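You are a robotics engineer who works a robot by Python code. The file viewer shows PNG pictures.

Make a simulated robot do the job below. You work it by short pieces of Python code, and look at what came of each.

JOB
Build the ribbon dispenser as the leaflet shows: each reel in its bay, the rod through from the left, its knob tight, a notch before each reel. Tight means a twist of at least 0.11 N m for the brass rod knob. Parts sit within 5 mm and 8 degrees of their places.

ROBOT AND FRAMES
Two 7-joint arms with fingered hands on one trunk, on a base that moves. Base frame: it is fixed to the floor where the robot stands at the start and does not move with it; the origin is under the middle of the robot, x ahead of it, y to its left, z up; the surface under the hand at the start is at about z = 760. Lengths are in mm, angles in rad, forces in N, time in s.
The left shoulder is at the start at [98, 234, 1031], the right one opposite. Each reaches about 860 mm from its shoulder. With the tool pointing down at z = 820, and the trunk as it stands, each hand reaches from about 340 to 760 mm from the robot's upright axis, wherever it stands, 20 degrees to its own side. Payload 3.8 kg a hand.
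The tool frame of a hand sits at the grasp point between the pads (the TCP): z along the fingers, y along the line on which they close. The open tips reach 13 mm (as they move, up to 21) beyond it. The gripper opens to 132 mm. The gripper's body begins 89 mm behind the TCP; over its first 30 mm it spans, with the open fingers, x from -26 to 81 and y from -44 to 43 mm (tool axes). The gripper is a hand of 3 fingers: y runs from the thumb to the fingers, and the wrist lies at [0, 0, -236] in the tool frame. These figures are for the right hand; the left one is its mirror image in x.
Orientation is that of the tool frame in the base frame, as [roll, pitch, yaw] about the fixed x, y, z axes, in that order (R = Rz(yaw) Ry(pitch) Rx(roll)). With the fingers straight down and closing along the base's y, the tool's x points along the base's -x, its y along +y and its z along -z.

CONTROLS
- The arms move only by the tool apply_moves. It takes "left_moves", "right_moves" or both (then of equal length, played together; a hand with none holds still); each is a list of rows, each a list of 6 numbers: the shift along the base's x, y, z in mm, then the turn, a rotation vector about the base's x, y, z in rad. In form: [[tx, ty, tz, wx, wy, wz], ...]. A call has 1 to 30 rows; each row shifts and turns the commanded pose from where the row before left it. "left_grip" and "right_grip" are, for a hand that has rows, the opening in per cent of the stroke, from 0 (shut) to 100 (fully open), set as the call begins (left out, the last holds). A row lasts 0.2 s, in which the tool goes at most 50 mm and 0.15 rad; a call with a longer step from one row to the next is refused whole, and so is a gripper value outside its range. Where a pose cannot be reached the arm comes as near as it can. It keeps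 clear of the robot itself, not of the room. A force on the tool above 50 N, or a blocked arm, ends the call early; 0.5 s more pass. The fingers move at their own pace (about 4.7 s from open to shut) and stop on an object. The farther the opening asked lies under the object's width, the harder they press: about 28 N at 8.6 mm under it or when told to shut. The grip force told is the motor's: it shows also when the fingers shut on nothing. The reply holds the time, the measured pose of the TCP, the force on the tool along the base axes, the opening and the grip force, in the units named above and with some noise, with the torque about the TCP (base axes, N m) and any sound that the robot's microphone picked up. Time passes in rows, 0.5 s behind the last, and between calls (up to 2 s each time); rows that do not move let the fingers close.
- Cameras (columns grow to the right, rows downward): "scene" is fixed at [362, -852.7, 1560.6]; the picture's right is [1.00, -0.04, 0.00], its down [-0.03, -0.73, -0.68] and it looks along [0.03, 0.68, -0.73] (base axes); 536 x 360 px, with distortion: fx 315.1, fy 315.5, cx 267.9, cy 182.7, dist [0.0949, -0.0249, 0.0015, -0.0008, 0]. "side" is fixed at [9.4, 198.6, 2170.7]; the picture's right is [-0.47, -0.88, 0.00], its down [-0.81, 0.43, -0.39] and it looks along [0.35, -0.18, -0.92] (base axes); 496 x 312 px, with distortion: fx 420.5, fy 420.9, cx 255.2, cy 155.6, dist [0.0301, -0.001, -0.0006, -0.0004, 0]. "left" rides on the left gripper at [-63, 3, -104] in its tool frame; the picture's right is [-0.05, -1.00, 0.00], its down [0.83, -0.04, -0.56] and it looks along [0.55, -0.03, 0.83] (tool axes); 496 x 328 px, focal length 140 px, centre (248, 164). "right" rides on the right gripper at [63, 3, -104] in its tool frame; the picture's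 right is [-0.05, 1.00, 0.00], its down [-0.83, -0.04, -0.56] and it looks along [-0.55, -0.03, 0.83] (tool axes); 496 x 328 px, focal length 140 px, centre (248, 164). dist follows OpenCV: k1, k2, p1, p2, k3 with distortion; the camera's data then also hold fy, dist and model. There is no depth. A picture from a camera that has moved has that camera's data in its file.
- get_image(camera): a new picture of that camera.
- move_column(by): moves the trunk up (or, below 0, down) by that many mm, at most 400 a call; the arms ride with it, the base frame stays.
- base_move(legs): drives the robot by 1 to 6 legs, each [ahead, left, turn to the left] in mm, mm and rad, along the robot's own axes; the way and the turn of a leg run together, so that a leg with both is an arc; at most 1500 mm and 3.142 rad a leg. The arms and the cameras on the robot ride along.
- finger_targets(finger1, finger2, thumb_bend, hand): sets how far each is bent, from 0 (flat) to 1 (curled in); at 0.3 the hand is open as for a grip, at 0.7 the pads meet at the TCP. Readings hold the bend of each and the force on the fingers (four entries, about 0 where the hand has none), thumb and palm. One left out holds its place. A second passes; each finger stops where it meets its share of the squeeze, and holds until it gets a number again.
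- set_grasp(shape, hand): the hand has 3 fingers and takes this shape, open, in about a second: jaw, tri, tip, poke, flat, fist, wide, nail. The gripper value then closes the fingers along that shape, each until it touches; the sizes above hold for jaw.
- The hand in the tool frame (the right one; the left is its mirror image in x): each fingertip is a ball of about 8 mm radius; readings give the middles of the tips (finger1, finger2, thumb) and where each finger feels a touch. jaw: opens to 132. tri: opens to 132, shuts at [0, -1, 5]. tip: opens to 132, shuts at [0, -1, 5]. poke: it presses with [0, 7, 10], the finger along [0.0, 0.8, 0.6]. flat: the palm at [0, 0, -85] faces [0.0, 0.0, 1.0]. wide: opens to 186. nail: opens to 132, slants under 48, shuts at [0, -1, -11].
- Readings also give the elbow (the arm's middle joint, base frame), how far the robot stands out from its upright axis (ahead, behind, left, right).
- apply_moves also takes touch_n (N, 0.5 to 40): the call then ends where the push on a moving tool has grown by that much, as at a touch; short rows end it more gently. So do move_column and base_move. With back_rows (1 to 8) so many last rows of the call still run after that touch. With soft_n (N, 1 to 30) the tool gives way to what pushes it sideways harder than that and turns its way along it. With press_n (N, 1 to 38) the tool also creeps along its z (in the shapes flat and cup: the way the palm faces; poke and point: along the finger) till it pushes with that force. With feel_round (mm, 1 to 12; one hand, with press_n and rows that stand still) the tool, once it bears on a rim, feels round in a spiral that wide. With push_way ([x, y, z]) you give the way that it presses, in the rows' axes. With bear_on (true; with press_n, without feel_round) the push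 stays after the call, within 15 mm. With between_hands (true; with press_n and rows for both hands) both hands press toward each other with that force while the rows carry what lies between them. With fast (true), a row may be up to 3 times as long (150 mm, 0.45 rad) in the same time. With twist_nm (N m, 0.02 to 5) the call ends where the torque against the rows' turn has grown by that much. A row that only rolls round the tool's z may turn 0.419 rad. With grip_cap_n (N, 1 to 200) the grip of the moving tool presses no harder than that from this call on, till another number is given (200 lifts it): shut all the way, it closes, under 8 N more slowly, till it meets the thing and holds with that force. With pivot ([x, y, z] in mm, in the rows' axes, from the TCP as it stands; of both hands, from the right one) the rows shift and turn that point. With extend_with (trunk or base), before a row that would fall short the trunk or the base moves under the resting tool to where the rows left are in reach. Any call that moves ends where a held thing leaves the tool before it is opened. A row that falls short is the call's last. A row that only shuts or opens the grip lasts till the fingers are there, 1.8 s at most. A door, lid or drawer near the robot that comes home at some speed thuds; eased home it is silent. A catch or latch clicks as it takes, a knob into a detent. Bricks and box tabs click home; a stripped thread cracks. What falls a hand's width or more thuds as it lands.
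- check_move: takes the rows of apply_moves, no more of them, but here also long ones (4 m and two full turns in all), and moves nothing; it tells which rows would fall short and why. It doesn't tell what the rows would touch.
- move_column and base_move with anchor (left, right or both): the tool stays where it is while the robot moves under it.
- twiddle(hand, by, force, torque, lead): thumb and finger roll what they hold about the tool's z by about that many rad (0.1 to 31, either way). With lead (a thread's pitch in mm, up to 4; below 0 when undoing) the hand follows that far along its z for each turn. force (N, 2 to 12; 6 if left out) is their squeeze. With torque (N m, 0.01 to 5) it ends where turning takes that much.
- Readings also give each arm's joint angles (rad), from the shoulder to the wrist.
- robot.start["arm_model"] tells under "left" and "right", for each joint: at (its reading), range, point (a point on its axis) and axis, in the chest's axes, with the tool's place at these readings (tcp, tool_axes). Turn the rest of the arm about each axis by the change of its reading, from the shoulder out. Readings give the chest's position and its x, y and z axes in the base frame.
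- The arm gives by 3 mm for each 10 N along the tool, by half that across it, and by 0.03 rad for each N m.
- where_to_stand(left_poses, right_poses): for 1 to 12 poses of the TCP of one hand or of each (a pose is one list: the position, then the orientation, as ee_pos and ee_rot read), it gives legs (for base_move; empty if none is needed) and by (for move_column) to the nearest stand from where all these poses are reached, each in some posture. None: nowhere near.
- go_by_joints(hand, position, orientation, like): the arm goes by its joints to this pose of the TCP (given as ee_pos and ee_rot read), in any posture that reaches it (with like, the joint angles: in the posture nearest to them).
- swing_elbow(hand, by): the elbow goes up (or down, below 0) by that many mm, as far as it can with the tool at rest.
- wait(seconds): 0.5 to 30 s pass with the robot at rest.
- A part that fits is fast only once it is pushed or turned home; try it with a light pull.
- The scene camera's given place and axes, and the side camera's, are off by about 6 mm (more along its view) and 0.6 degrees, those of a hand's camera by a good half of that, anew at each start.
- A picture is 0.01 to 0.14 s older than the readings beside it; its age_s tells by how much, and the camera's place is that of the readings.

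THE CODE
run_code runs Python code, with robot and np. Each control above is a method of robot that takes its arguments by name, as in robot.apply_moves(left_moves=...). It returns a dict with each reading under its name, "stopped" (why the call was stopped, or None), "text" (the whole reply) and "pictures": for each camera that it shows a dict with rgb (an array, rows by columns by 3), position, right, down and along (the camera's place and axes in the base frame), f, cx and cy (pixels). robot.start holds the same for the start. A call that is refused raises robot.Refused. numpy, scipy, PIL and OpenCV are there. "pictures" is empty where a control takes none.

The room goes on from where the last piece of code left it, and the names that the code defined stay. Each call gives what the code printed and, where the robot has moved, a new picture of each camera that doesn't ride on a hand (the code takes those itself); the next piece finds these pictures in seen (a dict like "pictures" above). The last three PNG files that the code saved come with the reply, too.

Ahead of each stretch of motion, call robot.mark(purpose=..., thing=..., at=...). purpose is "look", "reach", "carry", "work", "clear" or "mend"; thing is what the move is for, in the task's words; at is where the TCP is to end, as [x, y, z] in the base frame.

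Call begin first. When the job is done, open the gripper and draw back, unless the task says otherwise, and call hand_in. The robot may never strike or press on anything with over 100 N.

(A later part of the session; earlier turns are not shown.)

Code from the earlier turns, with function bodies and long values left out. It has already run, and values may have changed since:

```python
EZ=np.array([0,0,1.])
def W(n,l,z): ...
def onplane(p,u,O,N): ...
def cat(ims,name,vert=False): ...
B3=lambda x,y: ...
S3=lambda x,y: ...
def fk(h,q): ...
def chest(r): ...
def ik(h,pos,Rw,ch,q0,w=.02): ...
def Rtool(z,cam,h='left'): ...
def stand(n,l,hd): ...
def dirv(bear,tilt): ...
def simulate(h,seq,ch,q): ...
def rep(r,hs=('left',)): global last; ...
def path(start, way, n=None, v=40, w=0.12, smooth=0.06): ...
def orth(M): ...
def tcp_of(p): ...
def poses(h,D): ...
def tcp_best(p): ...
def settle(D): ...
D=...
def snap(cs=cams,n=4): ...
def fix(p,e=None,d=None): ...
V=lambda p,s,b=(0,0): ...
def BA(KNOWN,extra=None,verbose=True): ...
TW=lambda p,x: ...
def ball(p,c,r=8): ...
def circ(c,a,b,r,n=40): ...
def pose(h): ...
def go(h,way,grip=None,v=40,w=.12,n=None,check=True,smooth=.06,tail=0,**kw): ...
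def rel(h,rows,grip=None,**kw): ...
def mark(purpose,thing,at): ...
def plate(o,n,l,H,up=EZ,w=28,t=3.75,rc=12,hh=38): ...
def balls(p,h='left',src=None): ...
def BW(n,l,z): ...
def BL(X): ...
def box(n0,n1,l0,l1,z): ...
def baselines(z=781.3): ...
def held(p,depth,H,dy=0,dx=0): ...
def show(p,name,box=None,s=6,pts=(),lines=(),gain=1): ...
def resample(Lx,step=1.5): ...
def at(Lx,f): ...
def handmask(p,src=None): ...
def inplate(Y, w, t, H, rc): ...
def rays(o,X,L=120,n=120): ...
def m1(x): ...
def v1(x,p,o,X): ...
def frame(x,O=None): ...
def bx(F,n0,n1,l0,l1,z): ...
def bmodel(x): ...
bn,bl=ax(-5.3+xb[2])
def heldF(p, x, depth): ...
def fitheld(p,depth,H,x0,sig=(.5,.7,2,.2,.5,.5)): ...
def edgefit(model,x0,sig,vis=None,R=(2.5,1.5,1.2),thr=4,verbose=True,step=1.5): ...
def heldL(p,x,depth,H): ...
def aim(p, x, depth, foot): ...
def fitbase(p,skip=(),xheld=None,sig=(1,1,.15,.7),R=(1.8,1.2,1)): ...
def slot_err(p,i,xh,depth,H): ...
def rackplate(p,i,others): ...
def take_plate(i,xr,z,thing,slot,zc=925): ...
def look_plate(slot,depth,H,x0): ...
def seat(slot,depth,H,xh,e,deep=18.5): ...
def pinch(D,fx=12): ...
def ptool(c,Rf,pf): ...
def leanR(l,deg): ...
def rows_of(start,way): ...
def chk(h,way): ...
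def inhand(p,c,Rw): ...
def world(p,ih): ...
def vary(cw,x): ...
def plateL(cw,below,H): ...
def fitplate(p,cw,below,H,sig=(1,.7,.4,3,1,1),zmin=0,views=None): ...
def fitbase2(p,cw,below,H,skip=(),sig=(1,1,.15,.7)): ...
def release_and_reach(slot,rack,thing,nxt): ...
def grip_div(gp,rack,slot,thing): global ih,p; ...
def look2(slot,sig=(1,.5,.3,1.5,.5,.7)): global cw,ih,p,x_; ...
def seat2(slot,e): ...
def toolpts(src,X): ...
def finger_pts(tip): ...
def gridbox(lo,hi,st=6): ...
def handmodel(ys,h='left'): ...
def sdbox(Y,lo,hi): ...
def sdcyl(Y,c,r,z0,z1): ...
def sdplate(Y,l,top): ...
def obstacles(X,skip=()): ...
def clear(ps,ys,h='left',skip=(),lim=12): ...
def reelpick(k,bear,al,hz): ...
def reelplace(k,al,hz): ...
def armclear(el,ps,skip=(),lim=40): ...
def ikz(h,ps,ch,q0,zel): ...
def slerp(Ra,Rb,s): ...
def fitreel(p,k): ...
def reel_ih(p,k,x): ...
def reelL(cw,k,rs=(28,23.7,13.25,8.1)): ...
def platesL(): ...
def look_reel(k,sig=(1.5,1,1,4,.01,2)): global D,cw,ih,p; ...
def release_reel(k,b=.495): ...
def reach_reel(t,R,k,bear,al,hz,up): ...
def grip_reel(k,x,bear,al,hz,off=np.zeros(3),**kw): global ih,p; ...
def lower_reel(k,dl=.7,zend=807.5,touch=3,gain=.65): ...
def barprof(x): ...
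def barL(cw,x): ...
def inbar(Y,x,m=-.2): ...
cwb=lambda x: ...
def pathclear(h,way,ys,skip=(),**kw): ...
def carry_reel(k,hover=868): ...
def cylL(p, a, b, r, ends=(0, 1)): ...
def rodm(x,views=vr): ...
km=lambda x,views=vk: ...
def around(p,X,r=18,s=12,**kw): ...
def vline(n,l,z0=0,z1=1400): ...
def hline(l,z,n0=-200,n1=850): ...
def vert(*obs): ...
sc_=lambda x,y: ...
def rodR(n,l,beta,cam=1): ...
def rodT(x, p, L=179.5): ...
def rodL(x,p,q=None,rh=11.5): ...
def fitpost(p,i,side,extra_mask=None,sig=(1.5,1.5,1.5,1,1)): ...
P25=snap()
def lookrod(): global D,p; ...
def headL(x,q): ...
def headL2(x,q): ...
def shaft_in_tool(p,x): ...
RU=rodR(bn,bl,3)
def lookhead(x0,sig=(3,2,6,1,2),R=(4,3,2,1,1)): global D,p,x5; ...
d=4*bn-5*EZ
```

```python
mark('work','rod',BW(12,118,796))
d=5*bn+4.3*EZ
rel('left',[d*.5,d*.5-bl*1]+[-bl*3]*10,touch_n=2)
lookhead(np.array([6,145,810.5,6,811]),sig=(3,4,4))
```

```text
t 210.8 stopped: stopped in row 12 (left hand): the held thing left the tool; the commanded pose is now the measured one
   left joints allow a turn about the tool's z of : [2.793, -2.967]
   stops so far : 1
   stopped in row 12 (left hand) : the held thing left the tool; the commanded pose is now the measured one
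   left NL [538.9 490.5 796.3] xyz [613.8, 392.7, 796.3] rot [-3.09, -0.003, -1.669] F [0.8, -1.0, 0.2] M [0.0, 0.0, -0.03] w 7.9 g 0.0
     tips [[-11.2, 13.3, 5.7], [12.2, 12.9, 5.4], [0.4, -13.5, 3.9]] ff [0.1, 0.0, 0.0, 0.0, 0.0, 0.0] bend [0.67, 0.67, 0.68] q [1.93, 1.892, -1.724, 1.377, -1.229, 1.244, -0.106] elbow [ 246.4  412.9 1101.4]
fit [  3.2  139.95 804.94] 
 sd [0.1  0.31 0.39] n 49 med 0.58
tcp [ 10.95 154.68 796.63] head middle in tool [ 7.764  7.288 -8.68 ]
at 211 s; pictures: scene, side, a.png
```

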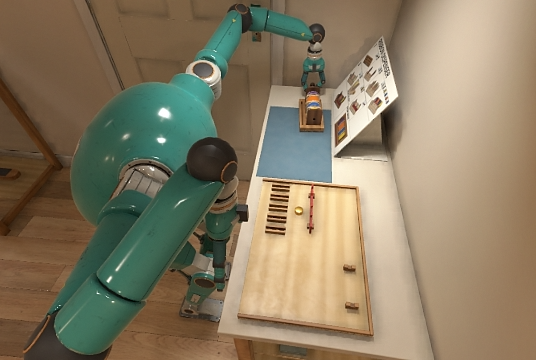

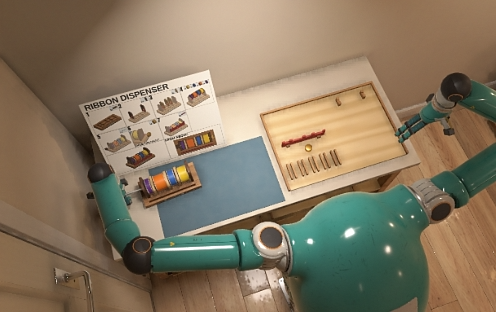

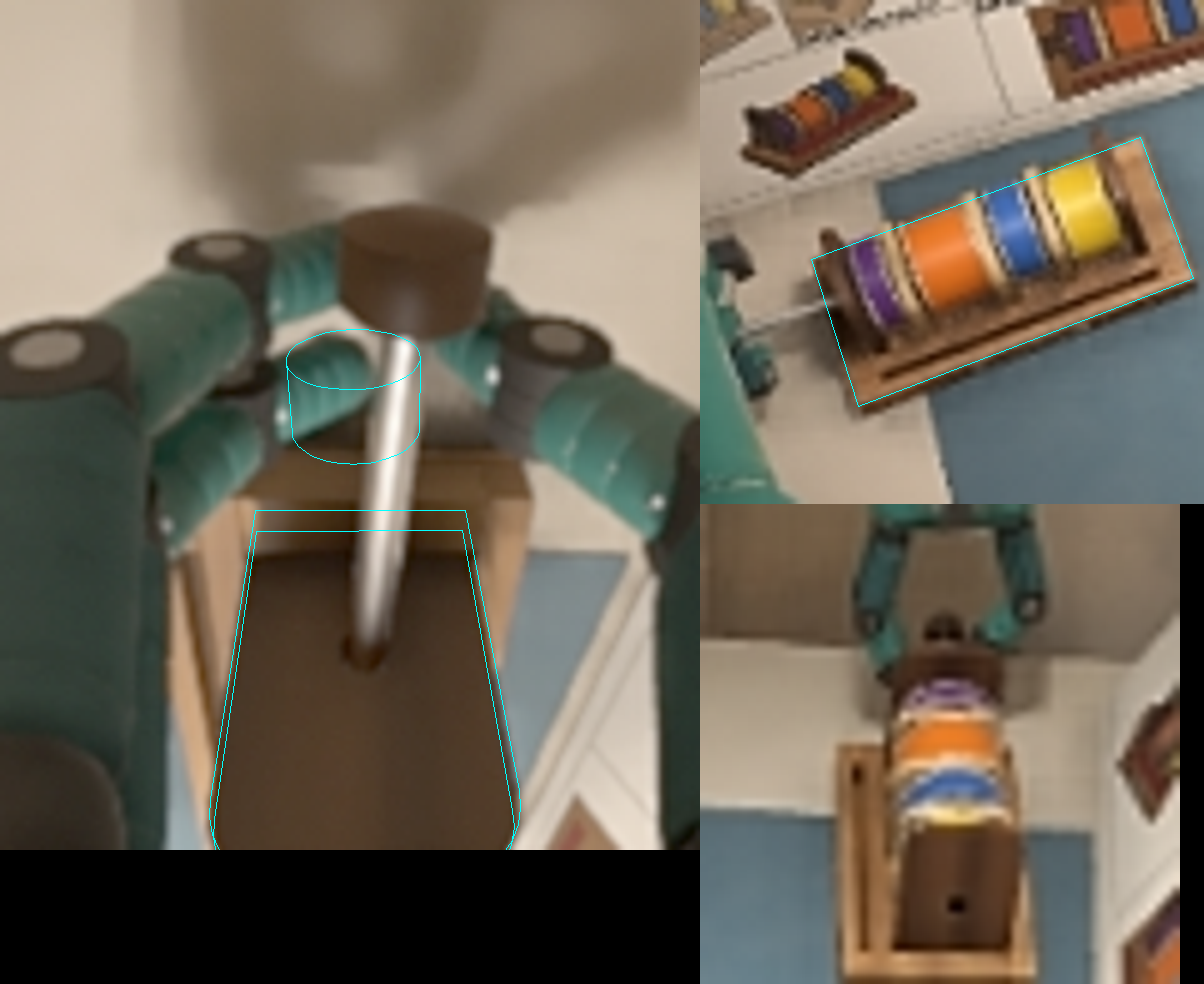

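```python
lookhead(np.array([11,163,808.5,6.5,811]),sig=(3,4,4))
cat([around(D['side'],BW(6,20,812),34,11),around(D['scene'],BW(6,20,812),24,16)],'b.png');
```

```text
fit [ 11.78 163.66 803.71] 
 sd [0.09 0.16 0.29] n 64 med 0.58
tcp [ 10.95 154.68 796.63] head middle in tool [-15.971  -1.157  -7.056]
at 211 s; pictures: a.png, b.png
```

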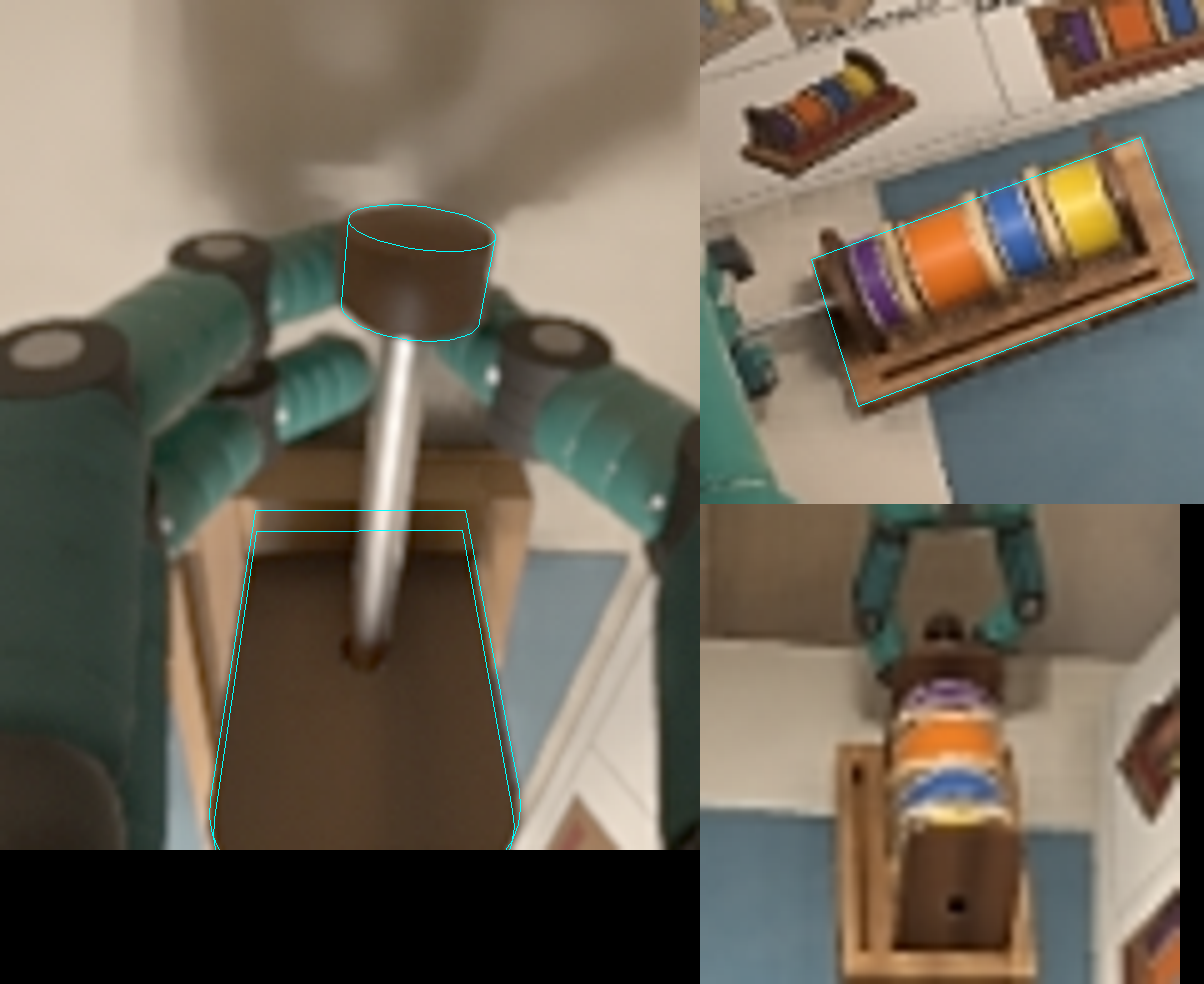

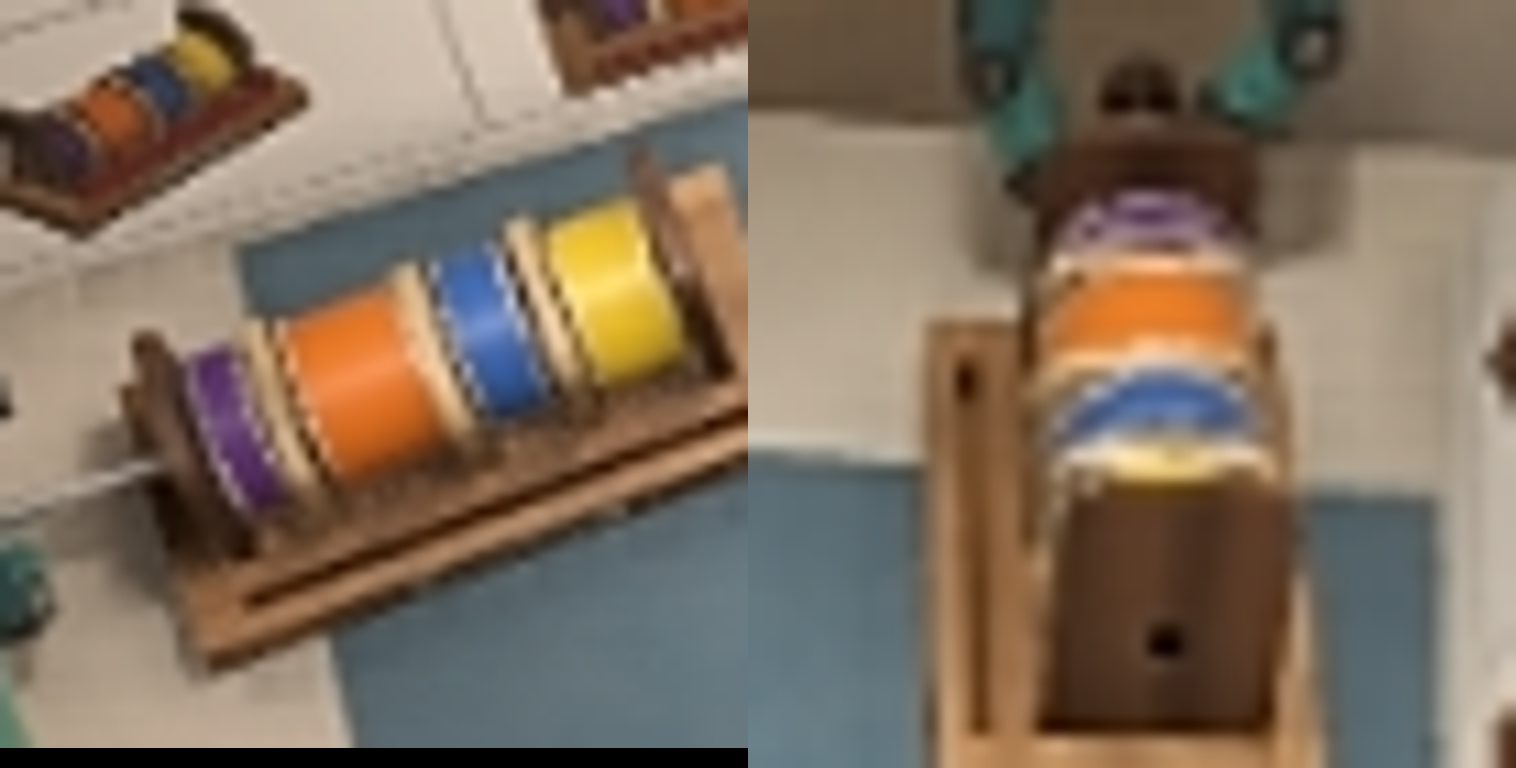

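```python
import inspect
P=snap(['left','scene','side'])
rep(P['left']['r'],['left']) if isinstance(P['left'].get('r'),dict) else None
a=show(P['left'],'a.png',None,2.5)
```

```text
<lambda> (p, x)
<lambda> (p, s, b=(0, 0))
t 210.8 stopped: stopped in row 12 (left hand): the held thing left the tool; the commanded pose is now the measured one
   left joints allow a turn about the tool's z of : [2.793, -2.967]
   stops so far : 1
   stopped in row 12 (left hand) : the held thing left the tool; the commanded pose is now the measured one
   left NL [538.9 490.5 796.3] xyz [613.8, 392.7, 796.3] rot [-3.09, -0.003, -1.669] F [0.8, -1.0, 0.2] M [0.0, 0.0, -0.03] w 7.9 g 0.0
     tips [[-11.2, 13.3, 5.7], [12.2, 12.9, 5.4], [0.4, -13.5, 3.9]] ff [0.1, 0.0, 0.0, 0.0, 0.0, 0.0] bend [0.67, 0.67, 0.68] q [1.93, 1.892, -1.724, 1.377, -1.229, 1.244, -0.106] elbow [ 246.4  412.9 1101.4]
at 211 s; pictures: a.png
```

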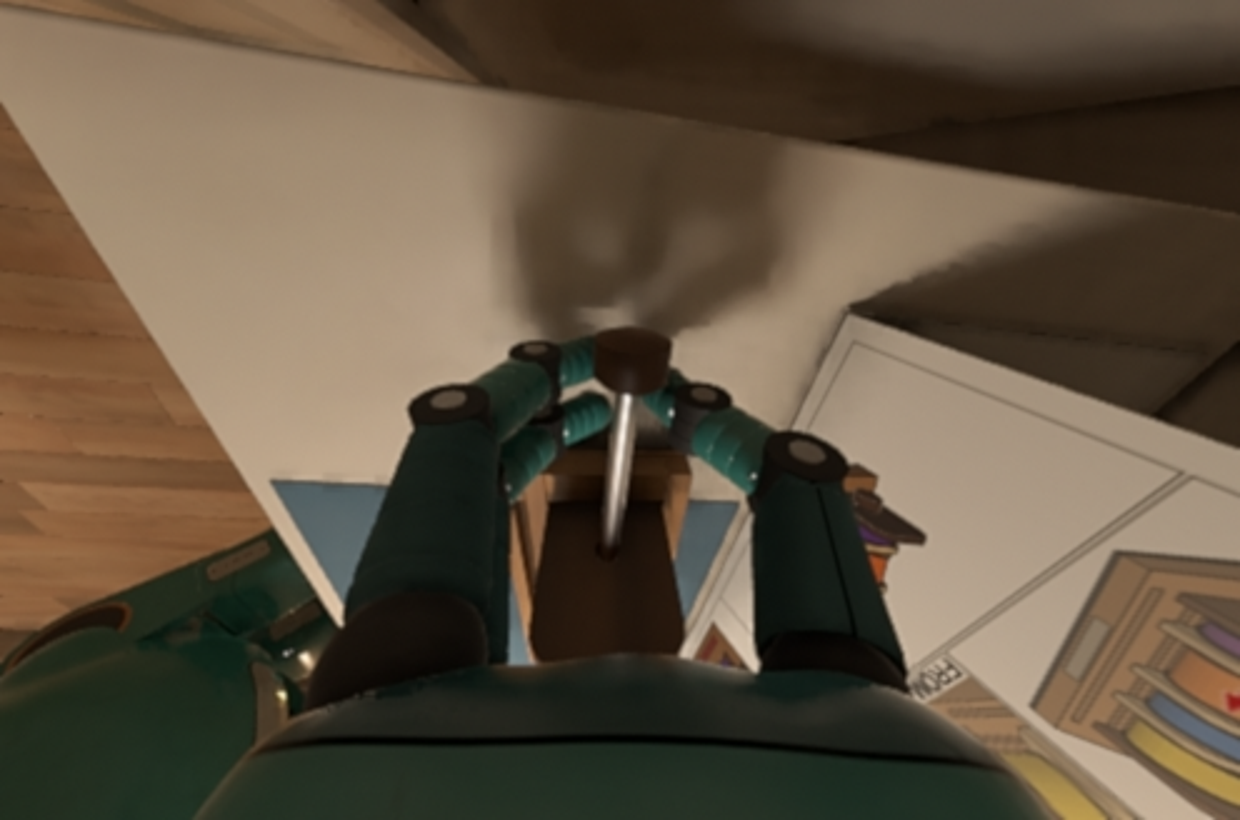

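```python
a=around(P['scene'],BW(0,40,810),r=36,s=12); b=around(P['side'],BW(0,40,810),r=60,s=8)
print(type(a))
cat([a,b],'b.png')
x=lookhead(np.array([11.8,163.7,804,6,812.]))
print(x)
print(P['left'].keys())
```

```text
<class 'PIL.Image.Image'>
fit [ 11.66 163.8  804.04] 
 sd [0.09 0.16 0.29] n 65 med 0.58
tcp [ 10.95 154.68 796.63] head middle in tool [-16.112  -1.052  -7.394]
None
dict_keys(['position', 'right', 'down', 'along', 'f', 'cx', 'cy', 'age_s', 'rgb', 'sd', 'cam', 'r', 'tcp', 'R'])
at 211 s; pictures: b.png, a.png
```

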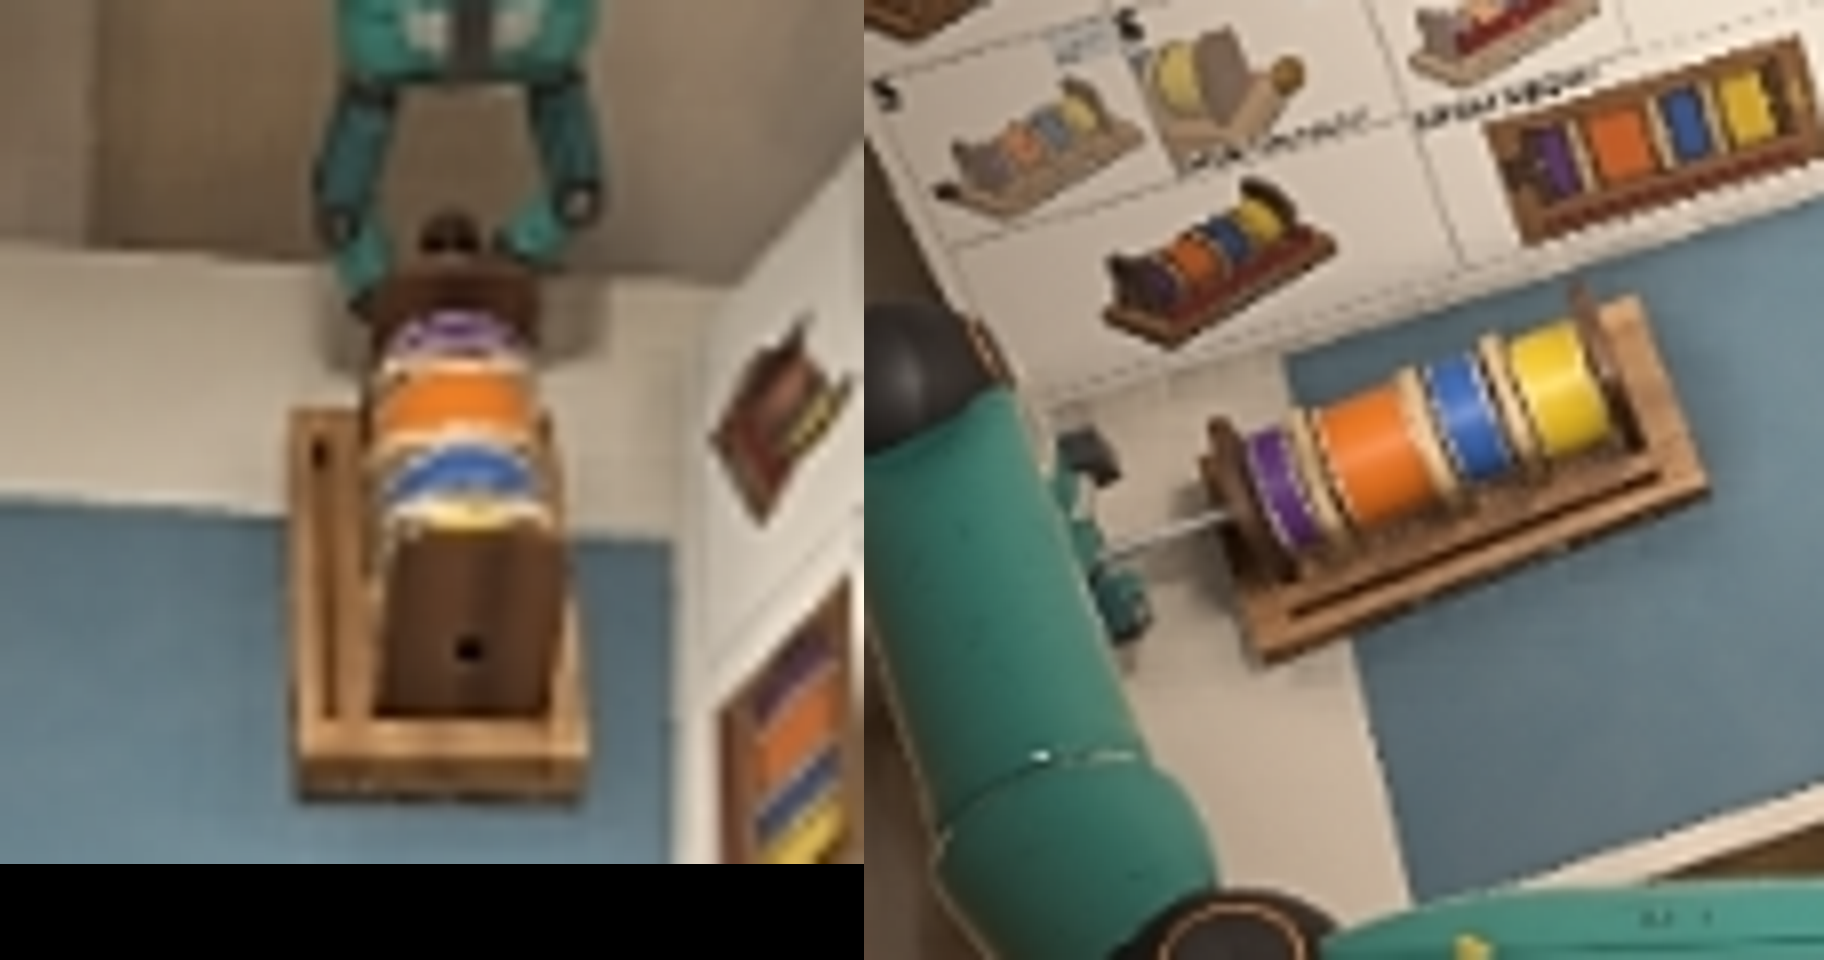

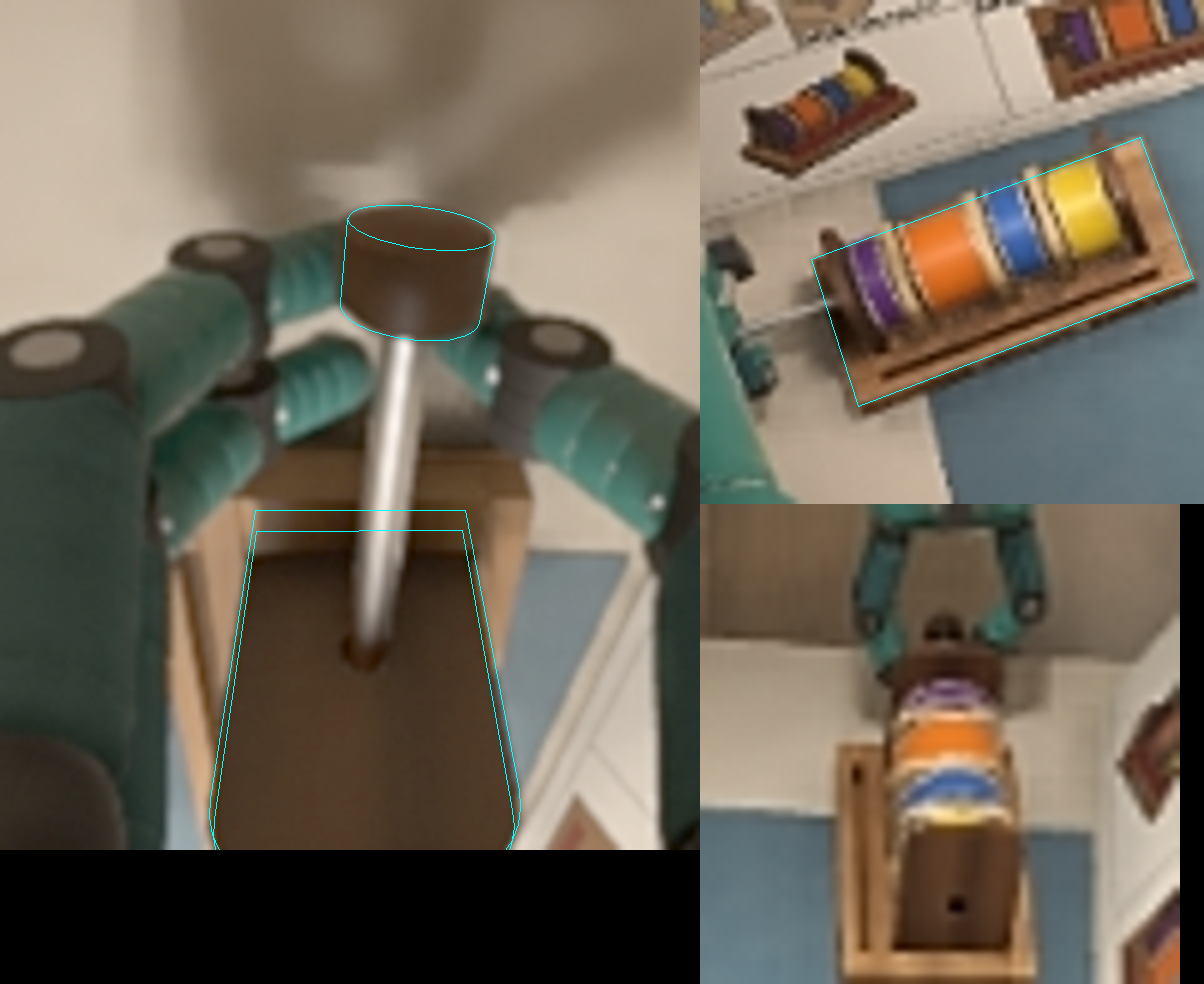

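```python
pA=BW(20.4,177.0,808.0)
mark('reach','rod',pA)
rep(robot.finger_targets(finger1=0.55,finger2=0.42,hand='left'))
r=go('left',[(BW(19,160,803),RU),(pA,RU)],v=6)
rep(robot.finger_targets(finger1=0.70,hand='left'))
lookhead(np.array([11.8,163.7,804,6,812.]))
```

```text
t 212.0 stopped: None
   left_mean force : [-0.17, 0.1, 0.2]
   right_mean force : [0.14, 0.04, 0.07]
   stops so far : 1
   left NL [538.9 490.5 796.3] xyz [613.8, 392.7, 796.3] rot [-3.09, -0.003, -1.669] F [0.7, -0.1, -0.2] M [0.0, 0.01, 0.01] w 32.9 g 0.1
     tips [[-12.2, 32.4, 5.5], [11.8, 54.0, 5.3], [0.3, -14.0, 5.4]] ff [0.1, 0.0, 0.1, 0.1, 0.1, 0.1] bend [0.55, 0.42, 0.68] q [1.93, 1.892, -1.724, 1.377, -1.229, 1.244, -0.106] elbow [ 246.4  412.9 1101.4]
t 214.0 stopped: None
   left joints allow a turn about the tool's z of : [2.793, -3.142]
   stops so far : 1
   left NL [547.4 514.3 809.4] xyz [626.2, 414.7, 809.4] rot [-3.09, -0.003, -1.669] F [0.1, 1.1, -0.1] M [-0.02, 0.02, 0.01] w 32.9 g 0.1
     tips [[-12.2, 32.4, 5.5], [11.8, 54.0, 5.3], [0.3, -14.0, 5.4]] ff [0.0, 0.0, 0.0, 0.0, 0.1, 0.0] bend [0.55, 0.42, 0.68] q [1.925, 1.854, -1.707, 1.244, -1.201, 1.29, -0.195] elbow [ 259.   409.6 1104.3]
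t 214.8 stopped: None
   left_mean force : [0.15, 0.1, -0.08]
   right_mean force : [-0.21, -0.15, 0.19]
   stops so far : 1
   left NL [547.4 514.2 809.2] xyz [626.2, 414.6, 809.2] rot [-3.09, -0.003, -1.669] F [0.2, -0.2, -0.2] M [0.02, -0.03, 0.04] w 11.1 g 0.2
     tips [[-12.0, 9.8, 6.2], [11.8, 54.0, 5.3], [0.3, -14.0, 5.4]] ff [0.2, 0.0, 0.0, 0.0, 0.0, 0.0] bend [0.69, 0.42, 0.68] q [1.925, 1.854, -1.707, 1.244, -1.201, 1.29, -0.195] elbow [ 259.   409.6 1104.3]
fit [ 12.44 162.63 803.72] 
 sd [0.09 0.34 0.43] n 65 med 0.54
tcp [ 20.11 177.25 808.79] head middle in tool [7.641 7.908 4.682]
at 215 s; pictures: scene, side, a.png
```

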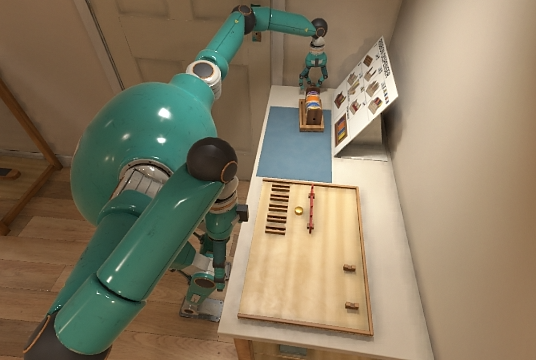

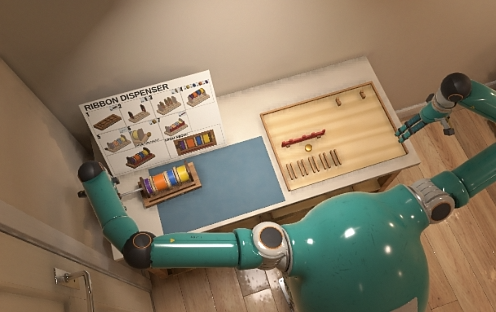

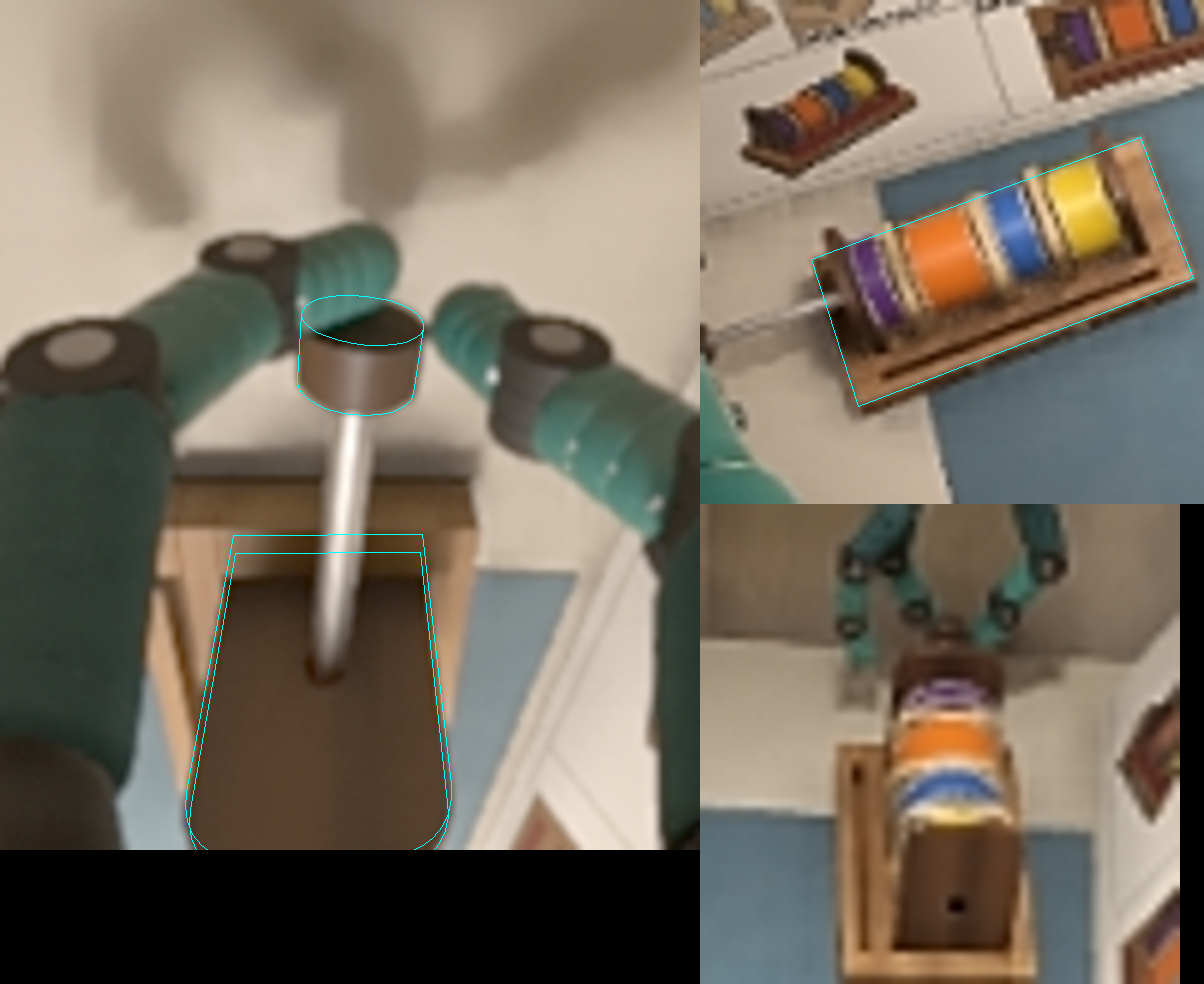

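```python
up=np.array([0,0,1.])
steps=[-2*bl]*3+[(-1.6*bl-0.68*bn+0.8*up)]*9+[-1.6*bl]*13
rows=[list(s)+[0,0,0] for s in steps]
p0=pose('left')[0]
mark('work','rod',p0+np.sum(steps,0))
r=rel('left',rows,touch_n=2.0)
lookhead(np.array([6.5,125.5,810.5,6,811.]))
```

```text
t 220.4 stopped: None
   left joints allow a turn about the tool's z of : [2.967, -2.967]
   stops so far : 1
   left NL [542.8 473.2 815.3] xyz [614.8, 375.0, 815.3] rot [-3.09, -0.003, -1.669] F [0.4, 0.0, -0.6] M [-0.03, -0.01, 0.01] w 9.5 g 0.1
     tips [[-11.4, 8.2, 4.7], [11.8, 54.0, 5.3], [0.3, -14.0, 5.4]] ff [0.3, 0.0, 0.0, 0.0, 0.0, 0.1] bend [0.7, 0.42, 0.68] q [1.941, 1.906, -1.66, 1.435, -1.264, 1.302, -0.038] elbow [ 242.5  410.8 1108.3]
fit [  6.03 122.12 808.49] 
 sd [0.08 0.34 0.36] n 64 med 0.45
tcp [ 13.52 137.03 815.57] head middle in tool [7.926 7.823 6.69 ]
at 220 s; pictures: scene, side, a.png
```

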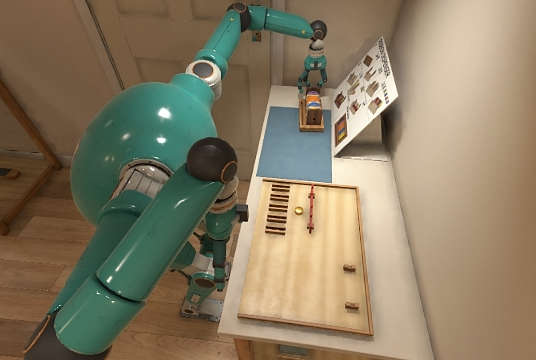

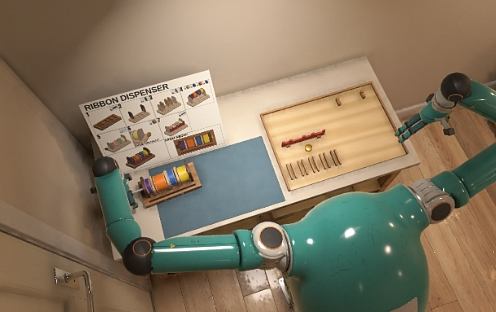

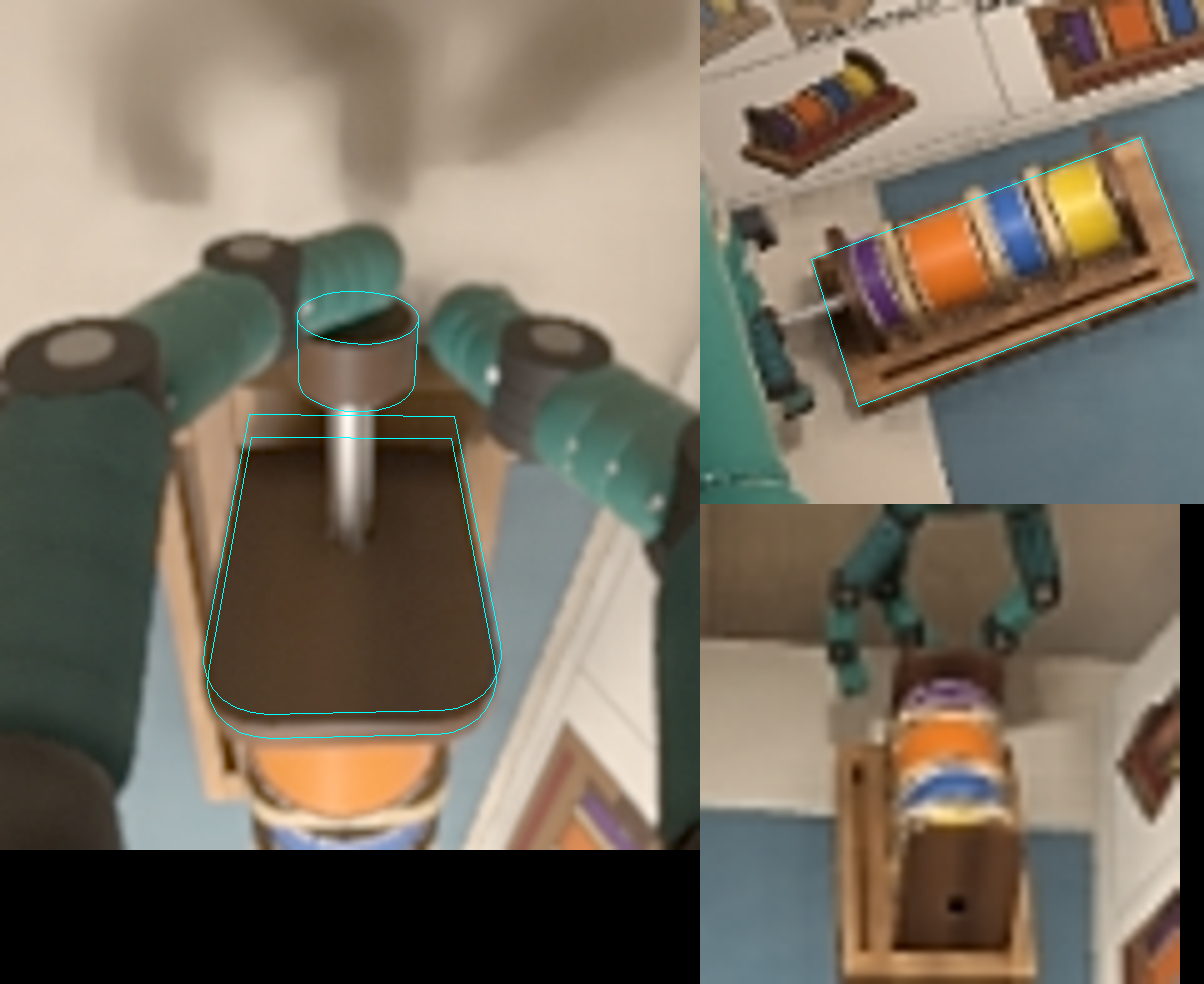

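```python
steps=[-2.0*bl]*6+[-1.5*bl]*15+[-0.9*bl]*9
rows=[list(s)+[0,0,0] for s in steps]
p0=pose('left')[0]
mark('work','rod',p0-39*bl)
r=rel('left',rows,touch_n=1.8)
lookhead(np.array([6.0,BL(pose('left')[0])[1]-14.8,809,6,810.]))
```

```text
t 226.6 stopped: None
   left_touch : [[-3.2, 11.5, 2.8], None, None]
   left joints allow a turn about the tool's z of : [2.967, -2.793]
   stops so far : 1
   left NL [547.1 430.9 816. ] xyz [611.9, 332.6, 816.0] rot [-3.09, -0.003, -1.669] F [0.5, 0.4, 0.5] M [0.0, 0.0, 0.02] w 9.6 g 0.1
     tips [[-11.4, 8.2, 4.7], [11.8, 54.0, 5.3], [0.3, -14.0, 5.4]] ff [0.2, 0.0, 0.1, 0.0, 0.0, 0.1] bend [0.7, 0.42, 0.68] q [1.941, 1.911, -1.623, 1.578, -1.306, 1.299, 0.108] elbow [ 242.1  411.5 1110.1]
fit [  5.71  80.52 808.25] 
 sd [0.25 1.49 1.53] n 18 med 0.41
tcp [ 14.51  94.36 815.4 ] head middle in tool [6.848 9.137 6.705]
at 227 s; pictures: scene, side, a.png
```

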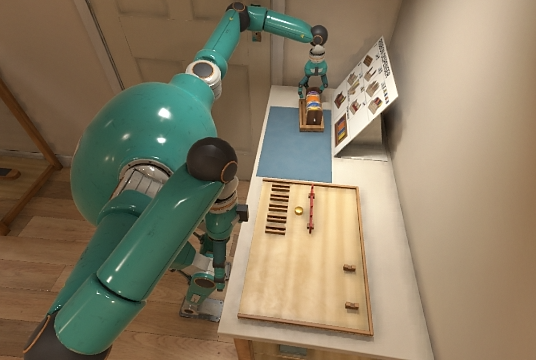

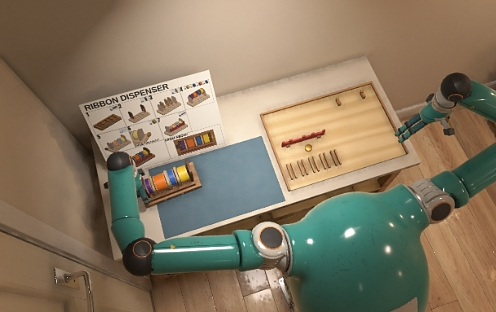

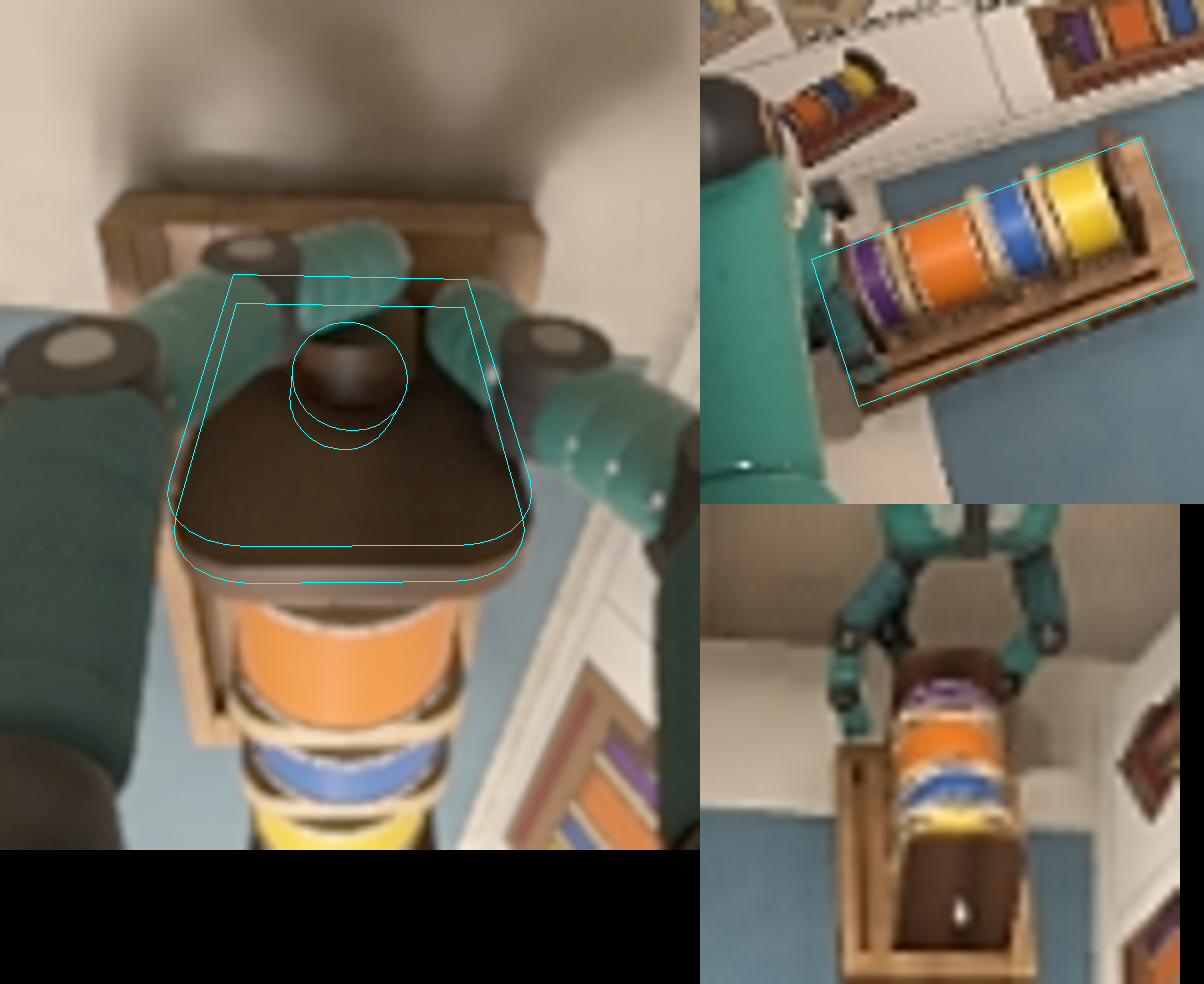

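```python
P=snap(n=6)
a=around(P['scene'],BW(6,-85,810),r=18,s=20); b=around(P['side'],BW(6,-80,815),r=18,s=20)
cat([a,b],'b.png')
show(P['left'],'a.png',(190,120,310,270),8,gain=1.6)
show(P['right'],'c.png',None,2.5)
print(P['left']['r']['text'])
```

```text
time: 226.6
left_ee_pos: [611.9, 332.6, 816.0]
left_ee_rot: [-3.09, -0.003, -1.669]
left_wrist_force: [0.5, 0.4, 0.5]
left_wrist_torque: [0.0, 0.0, 0.02]
left_width: 9.6
left_grasp_force: 0.1
left_shape: fingers
left_bend: [0.7, 0.42, 0.68]
left_finger forces: [0.2, 0.0, 0.1, 0.0, 0.0, 0.1]
left_fingertips: [[-11.4, 8.2, 4.7], [11.8, 54.0, 5.3], [0.3, -14.0, 5.4]]
left_touch: [[-3.2, 11.5, 2.8], -, -]
left_joint angles: [1.941, 1.911, -1.623, 1.578, -1.306, 1.299, 0.108]
left_elbow: [308.0, 364.8, 1110.1]
right_ee_pos: [297.1, -521.2, 1010.0]
right_ee_rot: [-3.141, 0.0, 2.999]
right_wrist_force: [0.1, -0.1, 0.3]
right_wrist_torque: [-0.01, 0.02, -0.01]
right_width: 131.9
right_grasp_force: 0.1
right_shape: jaw
right_bend: [0.3, 0.3, 0.3]
right_finger forces: [0.0, 0.0, 0.0, 0.0, 0.1, 0.1]
right_fingertips: [[12.0, 73.9, 5.2], [-11.6, 73.8, 4.4], [0.6, -74.3, 3.6]]
right_joint angles: [-0.086, 1.799, 1.412, 2.238, -0.874, 2.002, 2.594]
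right_elbow: [111.7, -708.3, 1102.6]
left joints allow a turn about the tool's z of: [2.967, -2.793]
trunk travel left (down, up): [-328.0, 153.0]
robot x, y, heading: [73.0, -147.0, -0.142]
stands out: [524.0, 283.0, 641.0, 619.0]
chest position: [119.9, -154.7, 1028.3]
chest axes: [[0.851, -0.1233, -0.5105], [0.1434, 0.9897, 0.0], [0.5053, -0.0732, 0.8599]]
stops so far: 1
at 227 s; pictures: b.png, a.png, c.png
```

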